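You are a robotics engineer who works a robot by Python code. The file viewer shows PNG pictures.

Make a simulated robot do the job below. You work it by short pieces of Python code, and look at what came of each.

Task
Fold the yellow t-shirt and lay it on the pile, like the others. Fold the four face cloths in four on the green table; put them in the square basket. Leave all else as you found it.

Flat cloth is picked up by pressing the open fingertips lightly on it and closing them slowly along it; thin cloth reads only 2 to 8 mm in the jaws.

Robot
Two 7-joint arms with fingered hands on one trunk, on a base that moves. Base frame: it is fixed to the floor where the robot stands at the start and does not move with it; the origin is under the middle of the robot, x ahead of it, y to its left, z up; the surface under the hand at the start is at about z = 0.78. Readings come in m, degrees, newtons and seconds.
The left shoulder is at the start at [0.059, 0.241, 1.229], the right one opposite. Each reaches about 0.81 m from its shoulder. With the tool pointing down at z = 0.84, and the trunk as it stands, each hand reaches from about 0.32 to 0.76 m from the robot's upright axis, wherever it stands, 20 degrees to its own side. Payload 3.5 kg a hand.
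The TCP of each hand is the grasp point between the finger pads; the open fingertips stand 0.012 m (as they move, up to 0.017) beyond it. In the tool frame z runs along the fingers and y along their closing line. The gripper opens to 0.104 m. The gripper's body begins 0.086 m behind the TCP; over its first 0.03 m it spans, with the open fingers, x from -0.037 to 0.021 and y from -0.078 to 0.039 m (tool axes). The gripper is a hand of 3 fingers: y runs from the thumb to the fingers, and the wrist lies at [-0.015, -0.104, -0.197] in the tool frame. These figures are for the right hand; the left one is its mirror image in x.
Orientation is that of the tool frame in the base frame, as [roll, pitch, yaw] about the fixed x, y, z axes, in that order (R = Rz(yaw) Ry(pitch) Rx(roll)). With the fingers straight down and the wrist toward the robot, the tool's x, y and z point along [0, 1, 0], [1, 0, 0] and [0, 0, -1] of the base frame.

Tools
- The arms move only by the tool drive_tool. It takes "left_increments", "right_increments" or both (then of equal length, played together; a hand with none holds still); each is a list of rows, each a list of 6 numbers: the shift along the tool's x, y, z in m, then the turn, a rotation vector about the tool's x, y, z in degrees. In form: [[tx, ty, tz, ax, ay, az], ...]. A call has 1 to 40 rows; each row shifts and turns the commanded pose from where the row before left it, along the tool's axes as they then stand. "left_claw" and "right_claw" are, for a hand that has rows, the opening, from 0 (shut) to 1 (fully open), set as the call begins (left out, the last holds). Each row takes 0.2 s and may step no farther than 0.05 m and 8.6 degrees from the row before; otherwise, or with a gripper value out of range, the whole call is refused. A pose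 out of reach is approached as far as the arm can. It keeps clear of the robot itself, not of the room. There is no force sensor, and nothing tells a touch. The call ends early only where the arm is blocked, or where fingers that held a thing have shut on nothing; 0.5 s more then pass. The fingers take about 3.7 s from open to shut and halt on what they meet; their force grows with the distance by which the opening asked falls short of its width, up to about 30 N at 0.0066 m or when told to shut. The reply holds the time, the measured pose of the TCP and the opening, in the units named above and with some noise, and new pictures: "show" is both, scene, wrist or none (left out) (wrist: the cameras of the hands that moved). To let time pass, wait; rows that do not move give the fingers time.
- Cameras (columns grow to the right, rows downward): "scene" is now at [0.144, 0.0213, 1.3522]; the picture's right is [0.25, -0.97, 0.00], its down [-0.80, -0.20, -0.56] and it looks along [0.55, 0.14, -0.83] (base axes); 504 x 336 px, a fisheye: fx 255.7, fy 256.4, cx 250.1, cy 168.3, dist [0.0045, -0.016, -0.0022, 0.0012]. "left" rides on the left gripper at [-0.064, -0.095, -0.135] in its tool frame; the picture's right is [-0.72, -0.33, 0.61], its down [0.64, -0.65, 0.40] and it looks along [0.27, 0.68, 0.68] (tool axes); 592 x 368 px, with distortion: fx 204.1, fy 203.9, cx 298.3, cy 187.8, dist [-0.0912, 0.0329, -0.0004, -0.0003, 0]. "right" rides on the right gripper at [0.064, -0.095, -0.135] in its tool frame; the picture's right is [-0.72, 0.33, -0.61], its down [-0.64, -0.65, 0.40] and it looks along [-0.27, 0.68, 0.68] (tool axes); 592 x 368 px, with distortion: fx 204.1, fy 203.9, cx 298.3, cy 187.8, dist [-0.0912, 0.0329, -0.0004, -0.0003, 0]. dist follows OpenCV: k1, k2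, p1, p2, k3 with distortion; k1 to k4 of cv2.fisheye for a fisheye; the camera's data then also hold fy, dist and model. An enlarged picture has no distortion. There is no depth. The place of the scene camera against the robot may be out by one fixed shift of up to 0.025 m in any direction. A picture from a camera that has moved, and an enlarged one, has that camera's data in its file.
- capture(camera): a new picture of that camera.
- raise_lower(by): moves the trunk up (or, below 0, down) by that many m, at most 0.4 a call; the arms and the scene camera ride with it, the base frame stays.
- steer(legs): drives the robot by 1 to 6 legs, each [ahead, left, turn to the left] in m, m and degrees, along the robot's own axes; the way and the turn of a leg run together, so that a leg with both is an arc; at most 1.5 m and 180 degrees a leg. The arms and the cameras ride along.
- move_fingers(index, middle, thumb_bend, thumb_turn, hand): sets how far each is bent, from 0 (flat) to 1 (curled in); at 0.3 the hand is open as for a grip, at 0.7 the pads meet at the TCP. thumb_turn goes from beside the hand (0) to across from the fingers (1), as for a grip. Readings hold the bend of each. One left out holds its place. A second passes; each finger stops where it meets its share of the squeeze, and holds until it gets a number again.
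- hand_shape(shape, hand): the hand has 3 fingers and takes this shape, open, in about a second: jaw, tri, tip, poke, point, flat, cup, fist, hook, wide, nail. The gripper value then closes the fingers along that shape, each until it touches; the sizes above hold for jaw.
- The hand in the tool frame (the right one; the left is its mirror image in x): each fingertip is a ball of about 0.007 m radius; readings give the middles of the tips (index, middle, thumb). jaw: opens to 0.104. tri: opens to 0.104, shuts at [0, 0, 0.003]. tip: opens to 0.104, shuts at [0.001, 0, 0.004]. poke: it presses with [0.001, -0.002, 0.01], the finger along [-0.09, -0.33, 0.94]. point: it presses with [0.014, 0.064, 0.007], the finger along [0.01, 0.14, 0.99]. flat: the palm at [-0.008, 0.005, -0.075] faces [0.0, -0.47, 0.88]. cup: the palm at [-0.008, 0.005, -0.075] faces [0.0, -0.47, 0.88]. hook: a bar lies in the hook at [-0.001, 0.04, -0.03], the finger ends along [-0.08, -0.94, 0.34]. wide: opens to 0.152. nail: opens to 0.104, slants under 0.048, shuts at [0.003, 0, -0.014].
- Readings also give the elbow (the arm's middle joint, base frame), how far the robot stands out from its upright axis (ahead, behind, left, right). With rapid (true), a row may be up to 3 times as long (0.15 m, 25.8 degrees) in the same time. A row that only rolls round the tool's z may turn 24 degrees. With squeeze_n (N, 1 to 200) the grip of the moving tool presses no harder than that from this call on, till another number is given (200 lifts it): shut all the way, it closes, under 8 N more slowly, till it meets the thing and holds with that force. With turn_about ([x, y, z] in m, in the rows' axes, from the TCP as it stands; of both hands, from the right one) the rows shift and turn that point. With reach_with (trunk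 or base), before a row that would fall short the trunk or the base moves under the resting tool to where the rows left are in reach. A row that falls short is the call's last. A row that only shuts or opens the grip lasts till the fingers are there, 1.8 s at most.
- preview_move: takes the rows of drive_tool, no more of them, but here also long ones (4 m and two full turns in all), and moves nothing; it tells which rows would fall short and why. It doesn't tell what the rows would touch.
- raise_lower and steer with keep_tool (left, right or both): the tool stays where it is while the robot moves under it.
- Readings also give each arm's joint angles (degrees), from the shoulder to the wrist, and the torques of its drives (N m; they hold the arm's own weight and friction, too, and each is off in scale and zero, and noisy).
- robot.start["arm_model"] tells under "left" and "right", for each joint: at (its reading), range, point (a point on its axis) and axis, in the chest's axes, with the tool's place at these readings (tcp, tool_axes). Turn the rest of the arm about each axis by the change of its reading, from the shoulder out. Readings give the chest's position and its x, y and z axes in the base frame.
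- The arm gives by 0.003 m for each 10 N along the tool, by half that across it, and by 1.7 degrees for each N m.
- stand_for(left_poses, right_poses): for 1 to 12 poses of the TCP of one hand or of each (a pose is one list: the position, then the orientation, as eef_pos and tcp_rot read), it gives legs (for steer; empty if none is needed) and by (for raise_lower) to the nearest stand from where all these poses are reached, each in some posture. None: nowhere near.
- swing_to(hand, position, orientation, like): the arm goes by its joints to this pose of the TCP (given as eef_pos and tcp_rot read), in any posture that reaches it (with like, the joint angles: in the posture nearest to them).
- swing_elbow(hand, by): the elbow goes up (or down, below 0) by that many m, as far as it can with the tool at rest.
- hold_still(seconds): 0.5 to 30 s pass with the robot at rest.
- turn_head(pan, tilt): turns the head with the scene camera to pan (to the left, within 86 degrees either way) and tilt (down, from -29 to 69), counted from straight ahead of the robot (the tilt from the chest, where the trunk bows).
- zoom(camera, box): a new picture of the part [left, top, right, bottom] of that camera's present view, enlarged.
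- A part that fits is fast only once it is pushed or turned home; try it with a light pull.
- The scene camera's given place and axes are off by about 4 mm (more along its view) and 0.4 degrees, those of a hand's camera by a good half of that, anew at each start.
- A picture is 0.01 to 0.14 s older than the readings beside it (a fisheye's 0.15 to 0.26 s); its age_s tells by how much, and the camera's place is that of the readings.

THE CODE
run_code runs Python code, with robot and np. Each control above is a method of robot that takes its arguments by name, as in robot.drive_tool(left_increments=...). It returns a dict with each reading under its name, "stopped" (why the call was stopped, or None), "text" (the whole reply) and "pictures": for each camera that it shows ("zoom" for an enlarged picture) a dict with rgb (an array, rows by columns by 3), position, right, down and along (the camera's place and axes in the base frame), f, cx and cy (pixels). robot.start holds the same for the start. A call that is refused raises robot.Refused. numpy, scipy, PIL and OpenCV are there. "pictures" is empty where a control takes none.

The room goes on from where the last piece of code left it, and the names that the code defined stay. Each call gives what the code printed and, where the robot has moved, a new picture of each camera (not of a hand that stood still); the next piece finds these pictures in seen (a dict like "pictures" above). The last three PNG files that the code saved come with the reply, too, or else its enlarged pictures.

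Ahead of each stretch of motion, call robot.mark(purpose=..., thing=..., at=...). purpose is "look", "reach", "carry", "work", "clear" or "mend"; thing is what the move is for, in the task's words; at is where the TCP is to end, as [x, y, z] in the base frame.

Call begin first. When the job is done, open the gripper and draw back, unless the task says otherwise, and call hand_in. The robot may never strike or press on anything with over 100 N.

Request:
begin()

```text
The code runs in /workdir/runs/start0.
t: 0.0
left_eef_pos: [0.3586, 0.1982, 0.9]
left_tcp_rot: [180.0, 0.0, 90.0]
left_finger_gap: 0.1037
left_shape: jaw
left_bend: [0.3, 0.3, 0.3, 0.97]
left_fingertips: [[-0.006, 0.0579, 0.0026], [0.0108, 0.0591, 0.0038], [0.0006, -0.0591, 0.0019]]
left_joint angles: [-1.3, 14.5, -14.0, 143.6, 0.2, -97.2, 20.1]
left_joint torques: [4.45, 1.3, 1.17, 5.07, -0.16, 0.63, 0.12]
left_elbow: [0.048, 0.309, 0.934]
right_eef_pos: [0.4644, -0.0848, 0.9753]
right_tcp_rot: [-179.8, 0.1, 90.1]
right_finger_gap: 0.1036
right_shape: jaw
right_bend: [0.3, 0.3, 0.3, 0.97]
right_fingertips: [[0.0055, 0.0581, 0.0029], [-0.0108, 0.0592, 0.0039], [-0.0001, -0.0586, 0.0026]]
right_joint angles: [71.5, 30.6, -74.5, 120.7, 35.6, -97.2, 78.6]
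right_joint torques: [11.67, 0.35, 4.78, 2.44, -0.61, 0.24, 0.19]
right_elbow: [0.311, -0.37, 1.121]
trunk travel left (down, up): [-0.325, 0.429]
robot x, y, heading: [0.0031, -0.0, 0.0]
stands out: [0.54, 0.24, 0.37, 0.44]
chest position: [0.039, -0.0, 1.2307]
chest axes: [[0.9941, 0.0, -0.1083], [0.0, 1.0, 0.0], [0.1083, 0.0, 0.9941]]
head pan, tilt: [14.3, 55.6]
at 0 s; pictures: scene, right, left
```

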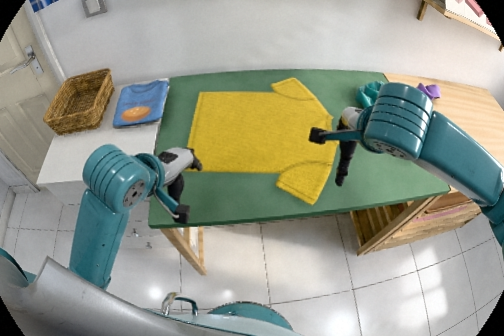

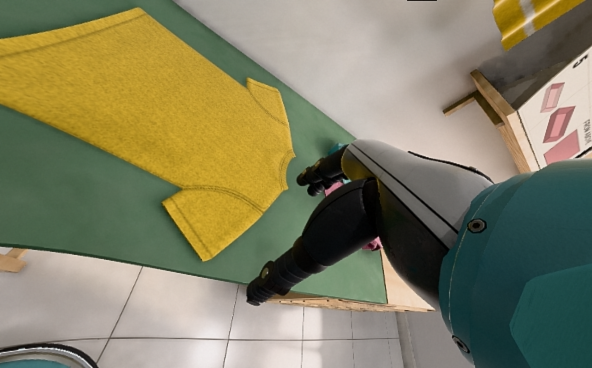

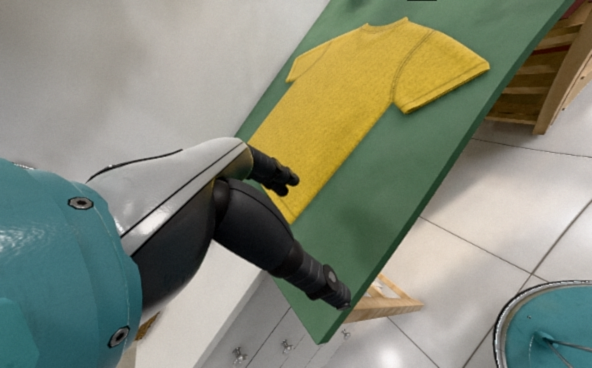

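```python
import numpy as np, cv2
from PIL import Image
print(robot.start.keys())
s=robot.start['pictures']['scene']
print({k:v for k,v in s.items() if k!='rgb'})
print(robot.start['arm_model'])
z1=robot.zoom(camera='scene',box=[30,50,190,160])
z2=robot.zoom(camera='scene',box=[170,60,370,220])
z3=robot.zoom(camera='scene',box=[330,50,490,200])
print({k:v for k,v in z1['pictures']['zoom'].items() if k!='rgb'}, z1['pictures']['zoom']['rgb'].shape)
```

```text
dict_keys(['stopped', 'text', 't', 'left_eef_pos', 'left_tcp_rot', 'left_finger_gap', 'left_shape', 'left_bend', 'left_fingertips', 'left_joint angles', 'left_joint torques', 'left_elbow', 'right_eef_pos', 'right_tcp_rot', 'right_finger_gap', 'right_shape', 'right_bend', 'right_fingertips', 'right_joint angles', 'right_joint torques', 'right_elbow', 'trunk travel left (down, up)', 'robot x, y, heading', 'stands out', 'chest position', 'chest axes', 'head pan, tilt', 'pictures', 'arm_model'])
{'position': array([0.144 , 0.0213, 1.3522]), 'right': array([ 0.2472, -0.969 ,  0.    ]), 'down': array([-0.7996, -0.204 , -0.5649]), 'along': array([ 0.5474,  0.1396, -0.8252]), 'f': 255.7, 'cx': 250.1, 'cy': 168.3, 'fy': 256.4, 'dist': array([ 0.0045, -0.016 , -0.0022,  0.0012]), 'model': 'fisheye', 'age_s': 0.215}
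{'left': {'at': [-1.3, 14.49, -13.97, 143.58, 0.24, -97.22, 20.11], 'range': [[-66.0, 170.0], [-23.0, 147.0], [-147.0, 147.0], [2.0, 144.0], [-164.0, 164.0], [-115.0, 115.0], [-172.0, 172.0]], 'point': [[0.02, 0.1735, 0.0], [0.02, 0.2405, 0.0], [0.018, 0.2632, -0.0876], [0.0412, 0.3093, -0.2943], [0.1161, 0.2778, -0.2477], [0.2283, 0.2134, -0.1095], [0.266, 0.2134, -0.1496]], 'axis': [[0.0, -1.0, 0.0], [0.9997, 0.0, -0.0226], [0.0219, -0.2503, 0.9679], [-0.2469, -0.9395, -0.2374], [-0.5928, 0.3402, -0.73], [-0.2501, -0.9394, -0.2346], [-0.685, 0.0004, 0.7286]], 'slides': [False, False, False, False, False, False, False], 'tcp': [0.3535, 0.1982, -0.2942], 'tool_axes': [[-0.0003, 1.0, -0.0009], [0.9941, 0.0004, 0.1086], [0.1086, -0.0008, -0.9941]]}, 'right': {'at': [71.48, 30.59, -74.48, 120.69, 35.64, -97.21, 78.62], 'range': [[-66.0, 170.0], [-23.0, 147.0], [-147.0, 147.0], [2.0, 144.0], [-164.0, 164.0], [-115.0, 115.0], [-172.0, 172.0]], 'point': [[0.02, -0.1735, 0.0], [0.02, -0.2405, 0.0], [0.0939, -0.2866, -0.0247], [0.282, -0.3702, -0.0797], [0.3152, -0.2839, -0.065], [0.3259, -0.0997, -0.0227], [0.3635, -0.0997, -0.0628]], 'axis': [[0.0, -1.0, 0.0], [-0.3177, 0.0, -0.9482], [0.8163, -0.5088, -0.2735], [0.177, -0.2304, 0.9569], [0.0563, 0.973, 0.2238], [0.7164, -0.1955, 0.6698], [0.6829, -0.0005, -0.7305]], 'slides': [False, False, False, False, False, False, False], 'tcp': [0.4506, -0.0848, -0.2078], 'tool_axes': [[-0.001, 1.0, -0.0016], [0.9944, 0.0012, 0.1057], [0.1057, -0.0015, -0.9944]]}}
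{'position': array([0.144 , 0.0213, 1.3522]), 'right': array([ 0.2472, -0.969 ,  0.    ]), 'down': array([-0.7996, -0.204 , -0.5649]), 'along': array([ 0.5474,  0.1396, -0.8252]), 'f': 458.8, 'cx': 613.8, 'cy': 423.8, 'age_s': 0.215} (504, 504, 3)
at 0 s; pictures: 002_zoom.png, 003_zoom.png, 004_zoom.png
```

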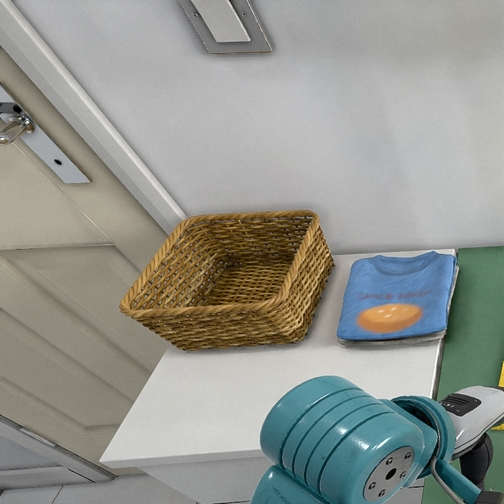

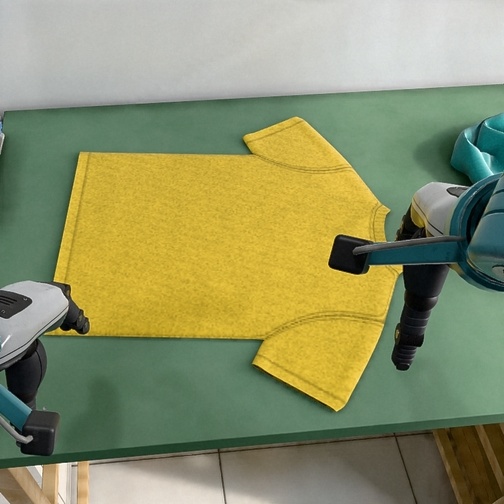

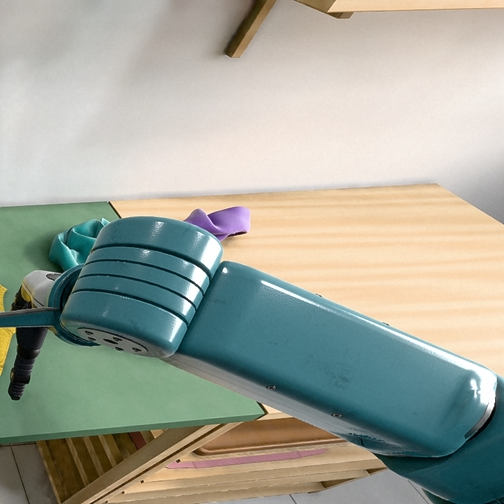

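```python
from scipy.spatial.transform import Rotation as Rot
def proj(cam,P):
    P=np.atleast_2d(np.array(P,float))-cam['position']
    x=P@cam['right']; y=P@cam['down']; z=P@cam['along']
    f=cam['f']; fy=cam.get('fy',f)
    if cam.get('model')=='fisheye':
        r=np.hypot(x,y); th=np.arctan2(r,z); k=cam['dist']
        td=th*(1+k[0]*th**2+k[1]*th**4+k[2]*th**6+k[3]*th**8)
        sc=td/np.maximum(r,1e-9)
        u=cam['cx']+f*x*sc; v=cam['cy']+fy*y*sc
        bad=th>1.5
    else:
        zz=np.maximum(z,1e-6); a=x/zz; b=y/zz
        bad=z<1e-3
        if 'dist' in cam:
            k=cam['dist']; r2=a*a+b*b
            bad|=r2>5
            rad=1+k[0]*r2+k[1]*r2**2+k[4]*r2**3
            a,b=a*rad+2*k[2]*a*b+k[3]*(r2+2*a*a), b*rad+k[2]*(r2+2*b*b)+2*k[3]*a*b
        u=cam['cx']+f*a; v=cam['cy']+fy*b
    u=np.where(bad,-1e4,u); v=np.where(bad,-1e4,v)
    return np.stack([u,v],1)
def ray(cam,u,v):
    f=cam['f']; fy=cam.get('fy',f)
    if cam.get('model')=='fisheye':
        a=(u-cam['cx'])/f; b=(v-cam['cy'])/fy; td=np.hypot(a,b); k=cam['dist']; th=td
        for i in range(20): th=td/(1+k[0]*th**2+k[1]*th**4+k[2]*th**6+k[3]*th**8)
        d=np.array([a/max(td,1e-9)*np.sin(th),b/max(td,1e-9)*np.sin(th),np.cos(th)])
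    else:
        a=(u-cam['cx'])/f; b=(v-cam['cy'])/fy
        if 'dist' in cam:
            K=np.array([[f,0,cam['cx']],[0,fy,cam['cy']],[0,0,1]])
            a,b=cv2.undistortPointsIter(np.array([[[u,v]]],float),K,np.array(cam['dist']),None,None,(3,50,1e-9))[0,0]
        d=np.array([a,b,1.])
    d=d[0]*cam['right']+d[1]*cam['down']+d[2]*cam['along']
    return d/np.linalg.norm(d)
ZT=0.78
def hit(cam,u,v,z=None):
    if z is None: z=ZT
    d=ray(cam,u,v); return cam['position']+d*(z-cam['position'][2])/d[2]
def tri(obs):
    A=np.zeros((3,3)); b=np.zeros(3)
    for cam,u,v in obs:
        d=ray(cam,u,v); M=np.eye(3)-np.outer(d,d); A+=M; b+=M@cam['position']
    p=np.linalg.solve(A,b)
    return p,[float(np.linalg.norm(np.cross(ray(c,u,v),p-c['position']))) for c,u,v in obs]
def ortho(cam,xr,yr,z=None,res=0.001,grid=0.05,name=None):
    if z is None: z=ZT
    xs=np.arange(xr[1],xr[0],-res); ys=np.arange(yr[1],yr[0],-res)
    X,Y=np.meshgrid(xs,ys,indexing='ij')
    uv=proj(cam,np.stack([X.ravel(),Y.ravel(),np.full(X.size,z)],1)).astype(np.float32)
    im=cv2.remap(np.ascontiguousarray(cam['rgb']),uv[:,0].reshape(X.shape),uv[:,1].reshape(X.shape),cv2.INTER_CUBIC)
    if grid:
        ov=im.copy()
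        for x in np.arange(np.ceil(xr[0]/grid)*grid,xr[1],grid):
            r=int(round((xr[1]-x)/res)); cv2.line(ov,(0,r),(im.shape[1],r),(255,255,255),1); cv2.putText(im,'%.2f'%x,(2,r-2),0,0.4,(255,0,0),1); cv2.putText(ov,'%.2f'%x,(2,r-2),0,0.4,(255,0,0),1)
        for y in np.arange(np.ceil(yr[0]/grid)*grid,yr[1],grid):
            c=int(round((yr[1]-y)/res)); cv2.line(ov,(c,0),(c,im.shape[0]),(255,255,255),1); cv2.putText(im,'%.2f'%y,(c+2,12),0,0.4,(255,0,0),1); cv2.putText(ov,'%.2f'%y,(c+2,12),0,0.4,(255,0,0),1)
        im=cv2.addWeighted(im,0.7,ov,0.3,0)
    if name: Image.fromarray(im).save(name)
    return im
S0=robot.start['pictures']
ortho(S0['scene'],(0.2,1.0),(-0.7,0.95),res=0.0012,grid=0.1,name='o1.png')
z1=robot.zoom(camera='scene',box=[105,70,180,140])['pictures']['zoom']
Image.fromarray(z1['rgb']).resize((1008,1008),Image.LANCZOS).save('z1.png')
ortho(S0['right'],(0.2,1.0),(-0.7,0.95),res=0.0012,grid=0.1,name='o2.png')
```

```text
at 0 s; pictures: o1.png, z1.png, o2.png
```

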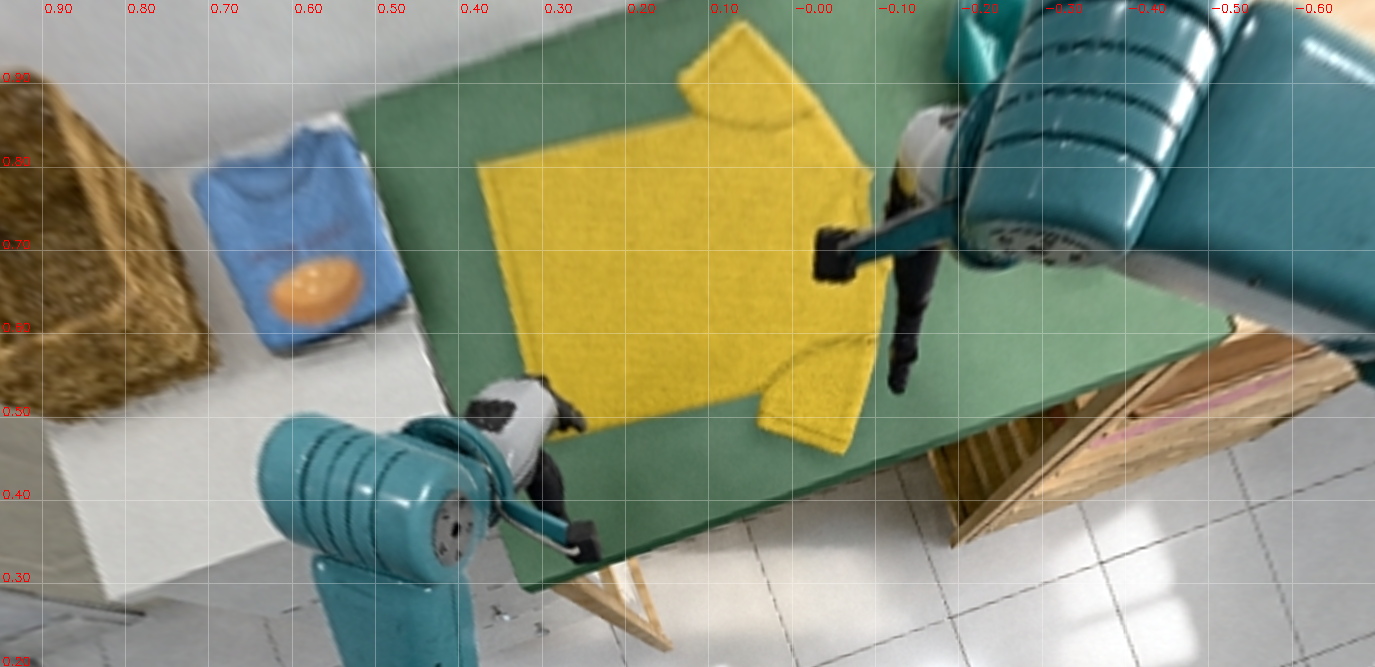

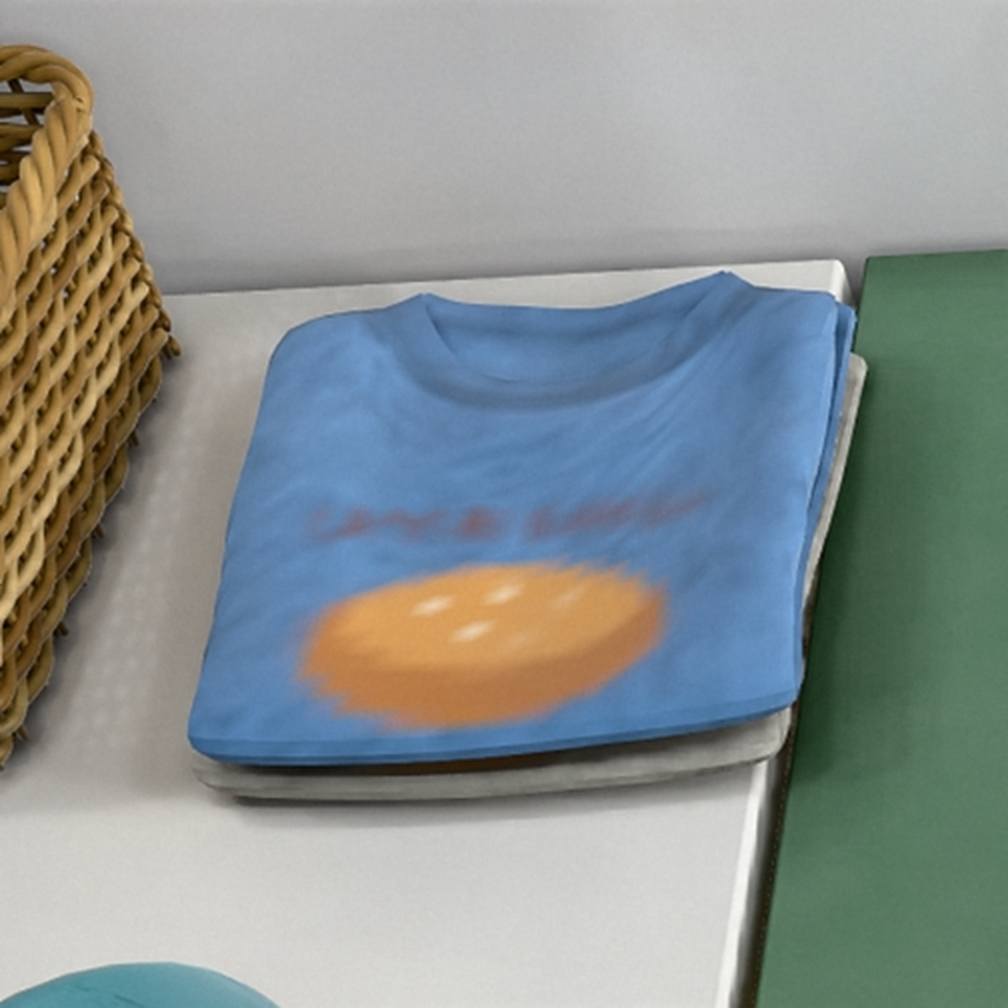

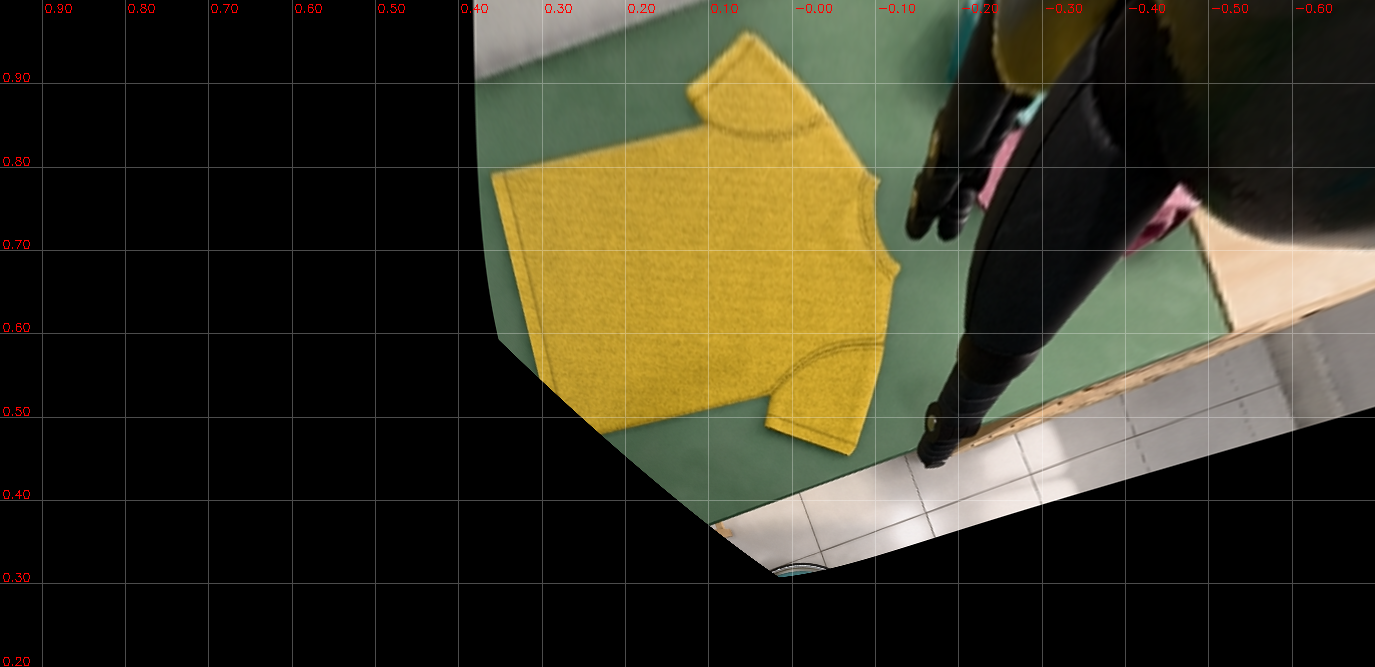

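```python
def zm(camera,box,name=None,up=1):
    z=robot.zoom(camera=camera,box=box)['pictures']['zoom']
    if name:
        im=Image.fromarray(z['rgb'])
        if up!=1: im=im.resize((int(im.width*up),int(im.height*up)),Image.LANCZOS)
        im.save(name)
    return z
zr=zm('right',[130,0,400,270],'zr.png',1.5)
zl=zm('left',[270,0,500,200],'zl.png',1.5)
zc=zm('right',[250,120,340,210],'zc.png',1.5)
print(zr['rgb'].shape,zl['rgb'].shape)
```

```text
(373, 592, 3) (373, 592, 3)
at 0 s; pictures: zr.png, zl.png, zc.png
```

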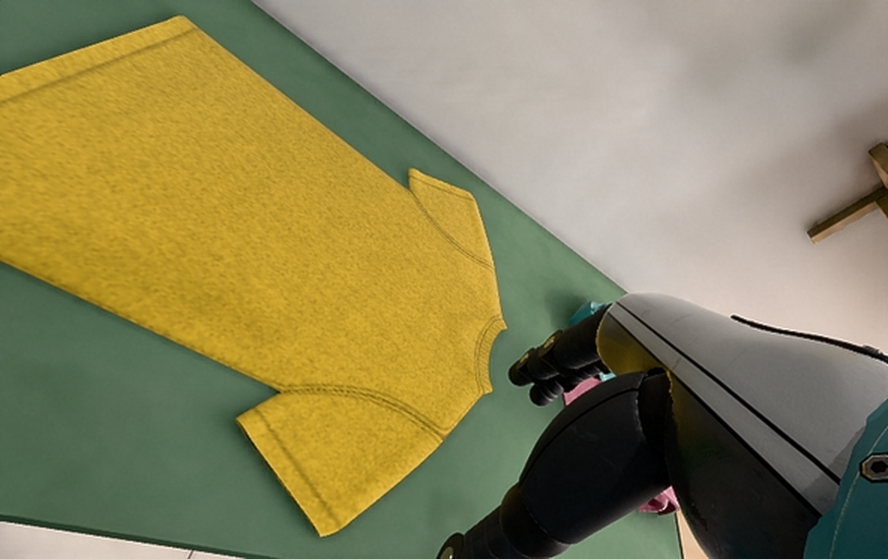

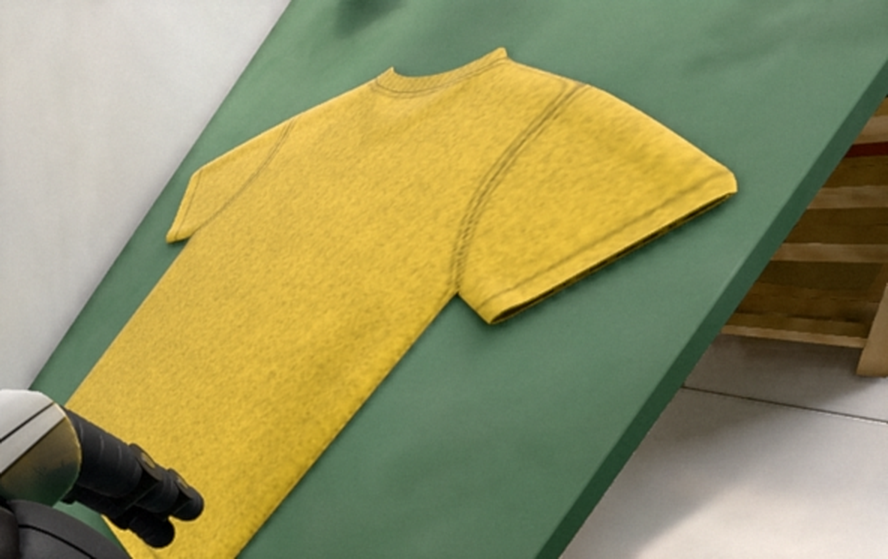

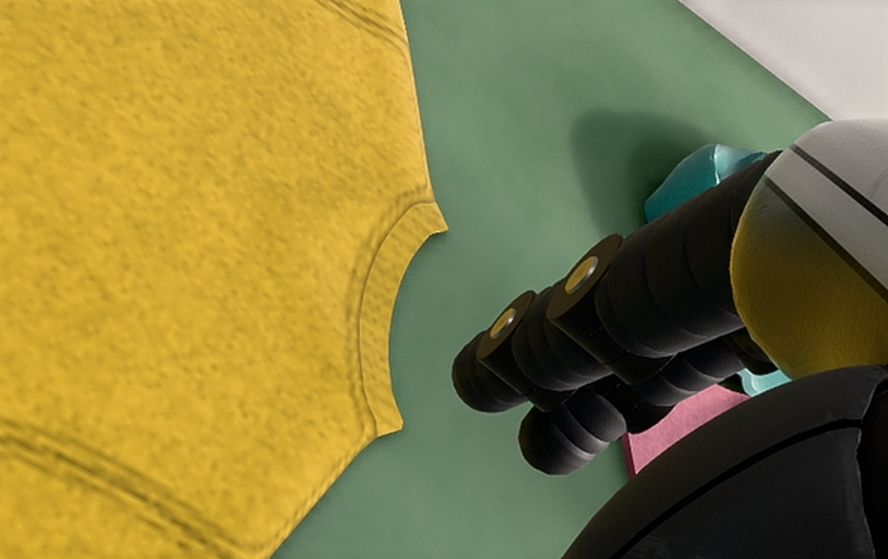

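```python
zs=z2['pictures']['zoom']
def q(u,v,k=1.5): return ((u+0.5)/k-0.5,(v+0.5)/k-0.5)
pts={
'near armpit':[(zr,*q(279,392)),(zl,*q(457,293)),(zs,263,339)],
'near sleeve low':[(zr,*q(236,418)),(zl,*q(490,322)),(zs,252,365)],
'near sleeve top':[(zr,*q(322,536)),(zl,*q(737,190)),(zs,337,411)],
'collar near':[(zr,*q(492,392)),(zl,*q(503,47)),(zs,403,273)],
'collar far':[(zr,*q(507,329)),(zl,*q(392,67)),(zs,390,210)],
'far sleeve low':[(zr,*q(410,169)),(zl,*q(166,241)),(zs,243,137)],
'far sleeve top':[(zr,*q(472,194)),(zl,*q(192,176)),(zs,299,117)],
}
for k,o in pts.items():
    p,e=tri(o[:2]); p2,e2=tri(o)
    print(k,p.round(4),np.round(e,4),p2.round(4),np.round(e2,4),[hit(*a,z=0.785)[:2].round(3) for a in o])
print(hit(zr,*q(183,16),z=0.785),hit(zs,80,152,z=0.785), hit(S0['left'],291,223,z=0.785))
```

```text
near armpit [0.5216 0.024  0.7847] [0.0022 0.0022] [0.5198 0.0281 0.7888] [0.0036 0.0052 0.0073] [array([0.523, 0.025]), array([0.519, 0.023]), array([0.525, 0.035])]
near sleeve low [0.4857 0.0301 0.7869] [0.0024 0.0024] [0.4833 0.034  0.7902] [0.0042 0.0046 0.0069] [array([0.488, 0.032]), array([0.485, 0.028]), array([0.486, 0.041])]
near sleeve top [ 0.4515 -0.0699  0.7845] [0.0029 0.0029] [ 0.449  -0.0652  0.7895] [0.0042 0.0042 0.0047] [array([ 0.454, -0.068]), array([ 0.449, -0.071]), array([ 0.451, -0.061])]
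collar near [ 0.6691 -0.1292  0.7884] [0.0018 0.0018] [ 0.6623 -0.1238  0.794 ] [0.0033 0.003  0.0036] [array([ 0.674, -0.129]), array([ 0.672, -0.133]), array([ 0.671, -0.122])]
collar far [ 0.7701 -0.1054  0.7887] [0.0017 0.0017] [ 0.7706 -0.1024  0.7909] [0.0019 0.0051 0.0069] [array([ 0.777, -0.106]), array([ 0.775, -0.109]), array([ 0.784, -0.099])]
far sleeve low [0.8716 0.1201 0.7909] [0.0009 0.0009] [0.8823 0.1255 0.7877] [0.0032 0.0064 0.0093] [array([0.882, 0.124]), array([0.884, 0.119]), array([0.892, 0.135])]
far sleeve top [0.9503 0.0498 0.7866] [0.0007 0.0007] [0.961  0.0522 0.7836] [0.0022 0.0043 0.006 ] [array([0.954, 0.051]), array([0.953, 0.049]), array([0.965, 0.057])]
[0.78473148 0.35386033 0.785     ] [0.79446847 0.37119537 0.785     ] [0.46489647 0.27353328 0.785     ]
at 0 s; pictures: none, as the robot has not moved
```

```python
from scipy.optimize import least_squares
W={k:(hit(*o[0],z=0.786)+hit(*o[1],z=0.786))/2 for k,o in pts.items()}
W['hemfar']=hit(zr,*q(183,16),z=0.786); UV={k:o[2][1:] for k,o in pts.items()}; UV['hemfar']=(80,152)
def res_(d):
    c=dict(zs); c['position']=zs['position']+d
    return np.concatenate([proj(c,W[k])[0]-UV[k] for k in W])
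r=least_squares(res_,np.zeros(3)); print(r.x,r.fun.round(1))
DSC=r.x.copy()
HEAD=0.0
def fix(c,head=None):
    c=dict(c); h=np.radians(HEAD if head is None else head)
    c['position']=c['position']+Rot.from_euler('z',h).apply(DSC); return c
sc=fix(S0['scene'])
for n,uv in dict(tFL=(149,225),tFR=(450,191),tBL=(170,77),tBR=(384,72)).items(): print(n,hit(sc,*uv).round(3))
zp=fix(z1)
for zz in (0.80,0.81,0.82):
    print(zz,[hit(zp,u/2,v/2,zz)[:2].round(3) for u,v in [(190,745),(798,695),(850,300),(280,330)]])
print('grey bottom',[hit(zp,u/2,v/2,0.782)[:2].round(3) for u,v in [(200,790),(775,760),(865,375)]])
print('base front',hit(sc,255,301,0.2),hit(sc,255,301,0.3))
for u,v in [(0,356),(40,346),(80,350)]: print(ray(S0['right'],u,v))
# stands
def pose(p,yaw): return list(p)+[180,0,90+yaw]
print(robot.stand_for(left_poses=[pose([0.775,0.335,0.79],13.5),pose([0.48,0.26,0.79],13.5)],right_poses=[pose([0.93,0.05,0.79],13.5),pose([0.47,-0.06,0.79],13.5)]))
```

```text
[ 0.00690466 -0.01006683 -0.01208088] [-0.1  1.6  0.5 -0.8 -0.2  0.2  1.4 -3.6  0.1  1.1  0.7  0.4 -2.4  0.2
 -0.5  1.2]
tFL [0.298 0.305 0.78 ]
tFR [ 0.595 -0.527  0.78 ]
tBL [0.862 0.515 0.78 ]
tBR [ 1.169 -0.341  0.78 ]
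0.8 [array([0.566, 0.586]), array([0.63 , 0.421]), array([0.81, 0.49]), array([0.747, 0.67 ])]
0.81 [array([0.558, 0.576]), array([0.621, 0.414]), array([0.798, 0.481]), array([0.736, 0.658])]
0.82 [array([0.551, 0.565]), array([0.612, 0.406]), array([0.786, 0.472]), array([0.725, 0.646])]
grey bottom [array([0.564, 0.592]), array([0.618, 0.429]), array([0.795, 0.483])]
base front [0.24766914 0.01423333 0.2       ] [0.23918192 0.01397019 0.3       ]
[-0.17134875  0.12783685 -0.97688144]
[-0.14816384  0.08476821 -0.98532321]
[-0.13712407  0.00135667 -0.99055295]
{'stopped': None, 'text': 'legs: None\nby: None', 'legs': None, 'by': None, 'pictures': {}}
at 0 s; pictures: scene
```

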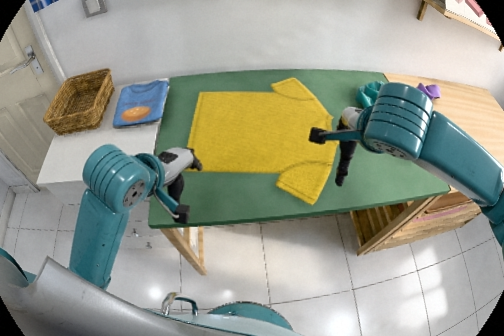

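```python
print(robot.stand_for(left_poses=[pose([0.775,0.335,0.79],13.5),pose([0.64,0.30,0.79],13.5)],right_poses=[pose([0.93,0.05,0.79],13.5),pose([0.64,-0.02,0.79],13.5)])['text'])
print(robot.stand_for(left_poses=[pose([0.48,0.26,0.79],13.5),pose([0.62,0.30,0.79],13.5)],right_poses=[pose([0.47,-0.06,0.79],13.5),pose([0.76,0.0,0.79],13.5)])['text'])
AM=robot.start['arm_model']
def fk(hand,qd,full=False):
    m=AM[hand]; R=np.eye(3); t=np.zeros(3); P=[];Ax=[]
    for i in range(7):
        a=np.array(m['axis'][i]); a=a/np.linalg.norm(a); p=np.array(m['point'][i])
        P.append(R@p+t); Ax.append(R@a)
        Ri=Rot.from_rotvec(a*np.radians(qd[i]-m['at'][i])).as_matrix()
        t=R@(p-Ri@p)+t; R=R@Ri
    T=R@np.array(m['tcp'])+t; RT=R@np.array(m['tool_axes']).T
    return (T,RT,np.array(P),np.array(Ax)) if full else (T,RT)
st=robot.start
CP=np.array(st['chest position']); CR=np.array(st['chest axes']).T
for h in ('left','right'):
    T,RT,P,Ax=fk(h,st[h+'_joint angles'],True); print(CR@T+CP,(CR@RT).round(3)); print((P@CR.T+CP).round(3))
    print(np.linalg.norm(P[3]-P[1]),np.linalg.norm(P[5]-P[3]),RT.T@(P[5]-T), RT.T@Ax[6])
def ik(hand,p,R,cp,cr,q0,w=0.0005):
    pc=cr.T@(np.array(p)-cp); Rc=cr.T@R; rg=np.array(AM[hand]['range'])
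    def f(qd):
        T,RT=fk(hand,qd)
        return np.concatenate([(T-pc)*100,Rot.from_matrix(RT@Rc.T).as_rotvec()*20,w*(qd-q0)])
    r=least_squares(f,np.clip(q0,rg[:,0]+1.01,rg[:,1]-1.01),bounds=(rg[:,0]+1,rg[:,1]-1),max_nfev=60)
    return r.x,np.linalg.norm(r.fun[:3])/100,np.degrees(np.linalg.norm(r.fun[3:6])/20)
R0=np.array([[0,1,0],[1,0,0],[0,0,-1.]]).T
def Rdown(yaw=0,tilt=0,roll=0):
    # yaw about base z; tilt>0: fingers point toward tool +y (away from the wrist); roll>0: fingers point toward the hand's left (+x tool)
    return Rot.from_euler('z',yaw,degrees=True).as_matrix()@Rot.from_euler('x',roll,degrees=True).as_matrix()@Rot.from_euler('y',-tilt,degrees=True).as_matrix()@R0
print(Rdown(0,30).round(2),Rdown(0,0,30).round(2))
```

```text
legs: [[0.225, 0.0, 0.0], [0.0, 0.0, 15.0]]
by: -0.1
legs: [[0.15, 0.075, 0.0], [0.0, 0.0, 15.0]]
by: 0.0
[0.35860537 0.19817172 0.90007216] [[-0.     1.     0.001]
 [ 1.     0.    -0.   ]
 [-0.     0.001 -1.   ]]
[[0.059 0.174 1.229]
 [0.059 0.24  1.229]
 [0.047 0.263 1.142]
 [0.048 0.309 0.934]
 [0.128 0.278 0.972]
 [0.254 0.213 1.097]
 [0.287 0.213 1.053]]
0.30297750546656715 0.2799183096385905 [ 0.01507133 -0.10439682 -0.19721915] [-5.02379122e-05 -6.01807369e-01 -7.98659388e-01]
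[ 0.46458209 -0.08487018  0.97543412] [[-0.002  1.    -0.002]
 [ 1.     0.002 -0.002]
 [-0.002 -0.002 -1.   ]]
[[ 0.059 -0.174  1.229]
 [ 0.059 -0.24   1.229]
 [ 0.13  -0.287  1.196]
 [ 0.311 -0.37   1.121]
 [ 0.345 -0.284  1.132]
 [ 0.36  -0.1    1.173]
 [ 0.394 -0.1    1.129]]
0.3030151459482819 0.2799043806529827 [-0.01507143 -0.1044545  -0.19722187] [-1.41001205e-05  6.01866453e-01  7.98599304e-01]
[[ 0.    0.87  0.5 ]
 [ 1.    0.    0.  ]
 [ 0.    0.5  -0.87]] [[ 0.    1.    0.  ]
 [ 0.87  0.    0.5 ]
 [ 0.5   0.   -0.87]]
at 0 s; pictures: scene
```

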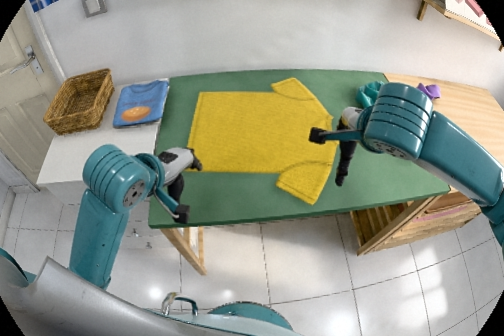

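```python
TO=np.array([0.298,0.305]); TA=np.radians(19.9)
EU=np.array([np.cos(TA),np.sin(TA)]); EV=np.array([-np.sin(TA),np.cos(TA)])
def uv_(p): d=np.array(p)[:2]-TO; return np.array([d@EU,d@EV])
def xy_(u,v): return TO+u*EU+v*EV
za=fix(zm('scene',[120,200,320,336],'za.png',1.8))
zb=zm('left',[300,230,592,368],'zb.png',1.5)
for n,(u,v) in dict(l=(205,273),r=(360,256)).items(): print(n,uv_(hit(sc,u,v,0)).round(3))
print(uv_(hit(S0['left'],423,305,0)))
```

```text
l [ 0.038 -0.016]
r [ 0.022 -0.872]
[ 0.01923393 -0.02734166]
at 0 s; pictures: za.png, zb.png
```

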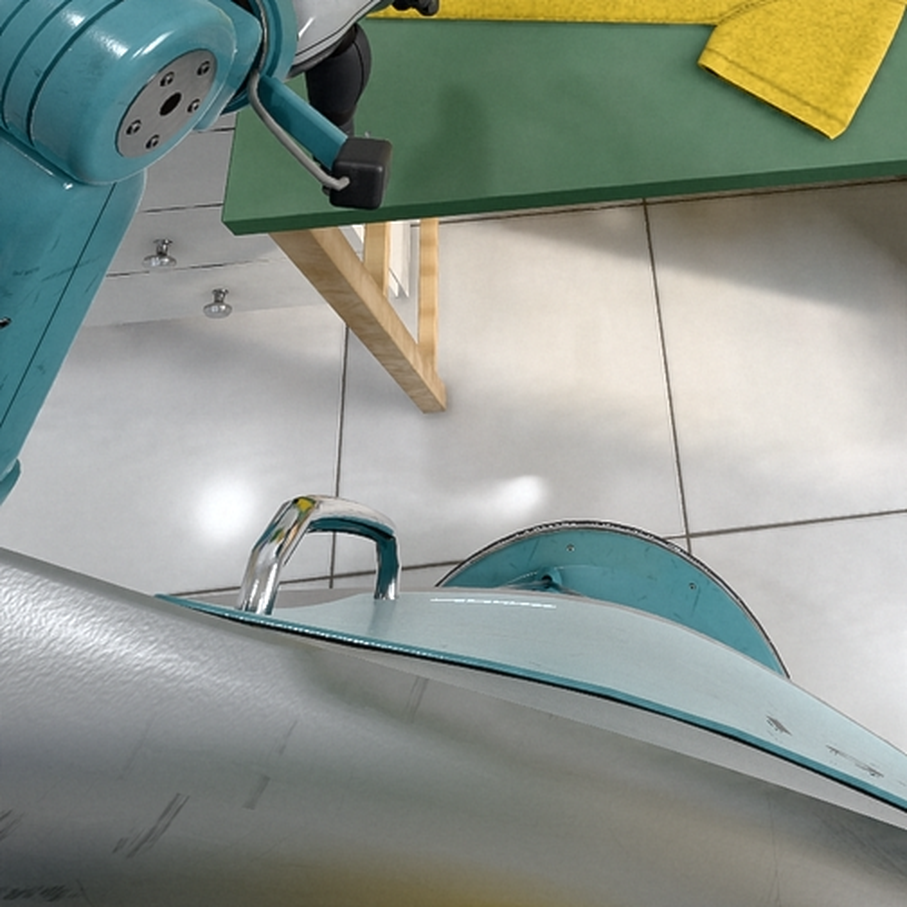

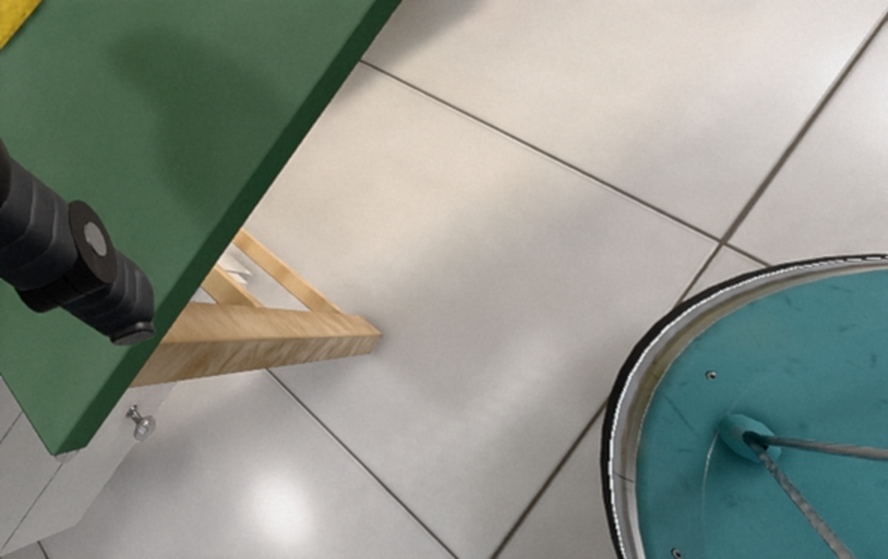

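```python
for z in (0.1,0.2,0.27):
    print(z,[hit(zb,*q(u,v),z)[:2].round(3) for u,v in [(612,550),(603,440),(650,328),(770,267),(887,256)]])
    print(z,[hit(za,*q(u,v,1.8),z)[:2].round(3) for u,v in [(440,583),(500,540),(580,520),(680,548),(750,610),(787,675)]])
SO=np.array([0.625,0.314]); ES=np.array([0.224,-0.9746]); EW=np.array([0.9746,0.224]); SYAW=12.94
def sw(s,w,z): return np.r_[SO+s*ES+w*EW,z]
def chest(bx,by,hd,dz=0,fw=0.0):
    Rz=Rot.from_euler('z',hd,degrees=True).as_matrix()
    return np.array([bx,by,0])+Rz@np.array([0.036+fw,0,1.2307+dz]),Rz@CR,Rz
QN={'left':np.array([20,25,-20,100,0,-60,20.]),'right':np.array([20,25,-20,100,0,-60,20.])}
def test(stand,dz,poses):
    cp,cr,Rz=chest(*stand,dz)
    for h,p,R in poses:
        qd,e,ea=ik(h,p,R,cp,cr,QN[h])
        T,RT,P,Ax=fk(h,qd,True); Pw=(P@cr.T+cp-np.array([stand[0],stand[1],0]))@Rz
        print(h,np.round(p,3),'err %.3f %.1f'%(e,ea),qd.round(0),'elb',Pw[3].round(2),'wr',Pw[5].round(2))
near=[('left',sw(.03,-.15,.795),Rdown(13)),('right',sw(.328,-.228,.795),Rdown(13)),('left',sw(.03,-.04,.80),Rdown(13,-35)),('right',sw(.328,.04,.80),Rdown(13,-35))]
far=[('left',sw(.03,.15,.795),Rdown(13)),('right',sw(.328,.235,.795),Rdown(13)),('left',sw(.03,.04,.80),Rdown(13,30)),('right',sw(.328,-.04,.80),Rdown(13,30))]
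stand=(*xy_(-0.225,-0.22),15); print(stand)
test(stand,0,near); print(); test(stand,-0.1,near); print(); test(stand,-0.1,far)
```

```text
0.1 [array([0.109, 0.213]), array([0.173, 0.155]), array([0.229, 0.052]), array([ 0.231, -0.062]), array([ 0.206, -0.129])]
0.1 [array([0.14, 0.21]), array([0.198, 0.156]), array([0.241, 0.07 ]), array([ 0.243, -0.052]), array([ 0.203, -0.142]), array([ 0.154, -0.192])]
0.2 [array([0.126, 0.205]), array([0.183, 0.153]), array([0.232, 0.06 ]), array([ 0.234, -0.041]), array([ 0.212, -0.101])]
0.2 [array([0.141, 0.194]), array([0.194, 0.145]), array([0.234, 0.065]), array([ 0.235, -0.047]), array([ 0.199, -0.13 ]), array([ 0.154, -0.175])]
0.27 [array([0.137, 0.199]), array([0.19 , 0.151]), array([0.235, 0.067]), array([ 0.237, -0.026]), array([ 0.216, -0.081])]
0.27 [array([0.141, 0.183]), array([0.192, 0.136]), array([0.229, 0.062]), array([ 0.23 , -0.044]), array([ 0.196, -0.121]), array([ 0.153, -0.164])]
(np.float64(0.16131867246952675), np.float64(0.02155121325977155), 15)
left [0.486 0.251 0.795] err 0.000 0.0 [ -2.  15. -29. 123. -10. -76.  31.] elb [0.04 0.31 0.93] wr [0.27 0.16 0.99]
right [ 0.476 -0.057  0.795] err 0.000 0.0 [-15.  26. -35. 135. -19. -76.  46.] elb [-0.02 -0.36  0.96] wr [ 0.18 -0.17  0.99]
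left [0.593 0.276 0.8  ] err 0.000 0.0 [ 44.   8. -34.  70.  25. -97.  26.] elb [0.26 0.27 1.01] wr [0.51 0.15 1.02]
right [0.737 0.003 0.8  ] err 0.000 0.0 [ 59.   5. -33.  40.  28. -85.  19.] elb [ 0.31 -0.25  1.06] wr [ 0.58 -0.18  1.02]

left [0.486 0.251 0.795] err 0.000 0.0 [  8.  14. -29. 137.  -5. -99.  29.] elb [0.09 0.3  0.83] wr [0.27 0.16 0.99]
right [ 0.476 -0.057  0.795] err 0.032 5.7 [-21. -20. -20. 143. -33. -85.  -4.] elb [-0.05 -0.13  0.87] wr [ 0.21 -0.14  0.98]
left [0.593 0.276 0.8  ] err 0.000 0.0 [  49.    8.  -29.   82.   26. -114.   28.] elb [0.28 0.27 0.92] wr [0.51 0.15 1.02]
right [0.737 0.003 0.8  ] err 0.000 0.0 [  59.    3.  -20.   57.   17. -105.   17.] elb [ 0.31 -0.25  0.97] wr [ 0.58 -0.18  1.02]

left [0.778 0.318 0.795] err 0.000 0.0 [ 60.   7. -38.  56.  18. -66.  27.] elb [0.31 0.26 0.97] wr [0.57 0.15 0.99]
right [0.928 0.047 0.795] err 0.013 2.9 [ 78.  -2. -36.  11.  24. -42.  16.] elb [ 0.35 -0.21  1.06] wr [ 0.62 -0.19  0.99]
left [0.671 0.294 0.8  ] err 0.000 0.0 [ 18.  11. -27. 107. -18. -53.  34.] elb [0.14 0.28 0.84] wr [0.37 0.15 0.92]
right [ 0.659 -0.015  0.8  ] err 0.000 0.0 [ -1.  12. -22. 126. -25. -55.  33.] elb [ 0.05 -0.29  0.83] wr [ 0.28 -0.17  0.92]
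at 0 s; pictures: none, as the robot has not moved
```

```python
ST=dict(robot.start)
CMD={}
def meas(h,r=None):
    r=r or ST
    return np.array(r[h+'_eef_pos'],float),Rot.from_euler('xyz',r[h+'_tcp_rot'],degrees=True).as_matrix()
def upd(r,resync=()):
    global HEAD
    for k,v in r.items():
        if k not in('pictures',): ST[k]=v
    HEAD=ST['robot x, y, heading'][2]
    for h in resync: CMD[h]=meas(h)
    if r.get('stopped'): print('STOPPED:',r['stopped'])
    return r
upd(robot.start,('left','right'))
def rep(hs=('left','right'),tq=False):
    for h in hs:
        p,R=meas(h); dR=np.degrees(Rot.from_matrix(R@CMD[h][1].T).magnitude())
        print(h,p,'off',((p-CMD[h][0])*1000).round(1),'rot %.1f'%dR,'gap',ST[h+'_finger_gap'],'q',np.round(ST[h+'_joint angles']).astype(int).tolist(),'elb',ST[h+'_elbow'])
        if tq: print('   tq',ST[h+'_joint torques'],'tips',ST[h+'_fingertips'],'bend',ST[h+'_bend'])
    print('t',ST['t'],'base',ST['robot x, y, heading'],'chest',ST['chest position'],ST['chest axes'][0])
def go_base(x,y,hd,**kw):
    bx,by,h0=ST['robot x, y, heading']; th=np.radians(hd-h0)
    d=Rot.from_euler('z',-(np.radians(h0)+th/2)).apply([x-bx,y-by,0])[:2]/np.sinc(th/2/np.pi)
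    r=robot.steer(legs=[[float(d[0]),float(d[1]),float(hd-h0)]],**kw)
    return upd(r,('left','right'))
tgt=xy_(-0.215,-0.25); print(tgt)
robot.mark(purpose='reach',thing='yellow t-shirt',at=sw(.03,-.15,.795).tolist())
r=go_base(*tgt,15); print(r['text'])
```

```text
[ 0.18093294 -0.00325364]
t: 1.8
left_eef_pos: [0.4722, 0.2821, 0.8998]
left_tcp_rot: [-180.0, 0.0, 105.2]
left_finger_gap: 0.1037
left_shape: jaw
left_bend: [0.3, 0.3, 0.3, 0.97]
left_fingertips: [[-0.006, 0.0579, 0.0026], [0.0108, 0.0591, 0.0038], [0.0006, -0.0591, 0.0019]]
left_joint angles: [-1.3, 14.5, -14.0, 143.6, 0.2, -97.2, 20.1]
left_joint torques: [4.78, 1.63, 1.2, 5.09, -0.15, 0.53, 0.1]
left_elbow: [0.143, 0.308, 0.934]
right_eef_pos: [0.6483, 0.0366, 0.975]
right_tcp_rot: [-179.8, 0.1, 105.2]
right_finger_gap: 0.1037
right_shape: jaw
right_bend: [0.3, 0.3, 0.3, 0.97]
right_fingertips: [[0.0055, 0.0581, 0.0029], [-0.0108, 0.0592, 0.0039], [-0.0001, -0.0586, 0.0026]]
right_joint angles: [71.5, 30.6, -74.5, 120.7, 35.6, -97.2, 78.6]
right_joint torques: [11.37, 0.95, 4.36, 2.84, -0.59, 0.24, 0.21]
right_elbow: [0.574, -0.279, 1.121]
trunk travel left (down, up): [-0.325, 0.429]
robot x, y, heading: [0.1718, -0.0018, 15.1]
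stands out: [0.54, 0.24, 0.37, 0.44]
chest position: [0.2156, 0.0074, 1.2307]
chest axes: [[0.9596, 0.2595, -0.1088], [-0.261, 0.9653, 0.0002], [0.1051, 0.0282, 0.9941]]
head pan, tilt: [14.3, 55.6]
at 2 s; pictures: scene, right, left
```

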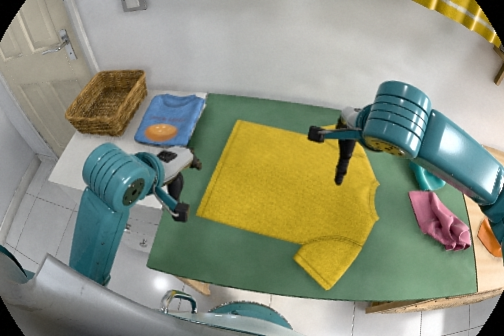

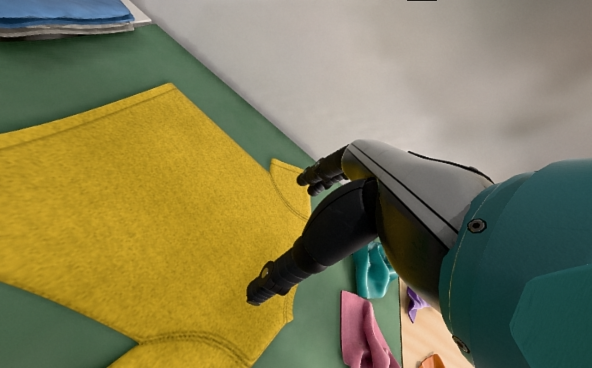

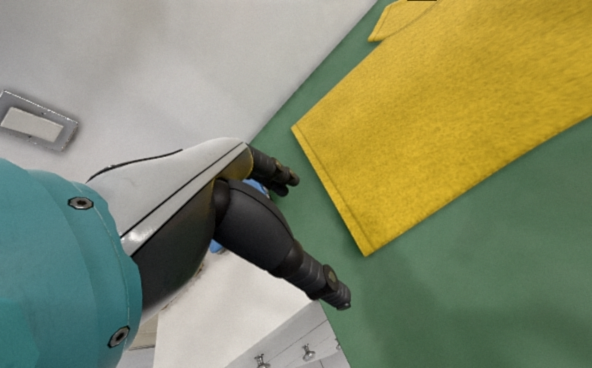

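```python
def ortho_t(cam,ur,vr,z=None,res=0.001,grid=0.05,name=None):
    # top view in the table's frame: u up, v to the left
    c=dict(cam); Rz=Rot.from_euler('z',-TA).as_matrix()
    c['position']=Rz@(cam['position']-np.r_[TO,0])
    for k in('right','down','along'): c[k]=Rz@cam[k]
    return ortho(c,ur,vr,z,res,grid,name)
S1=dict(seen)
a=ortho_t(fix(S1['scene']),(-0.05,0.65),(-0.7,0.05),z=0.785,res=0.0014)
b=ortho_t(S1['left'],(-0.05,0.65),(-0.7,0.05),z=0.785,res=0.0014)
c=ortho_t(S1['right'],(-0.05,0.65),(-0.7,0.05),z=0.785,res=0.0014)
Image.fromarray(np.hstack([a,b,c])).save('o.png')
zq=zm('scene',[385,150,504,270],'zq.png',2)
zq2=zm('right',[320,230,460,368],'zq2.png',1.7)
print(S1['left']['position'],S1['scene']['position'])
```

```text
[0.3982 0.1955 1.0348] [0.3114 0.0553 1.3521]
at 2 s; pictures: o.png, zq.png, zq2.png
```

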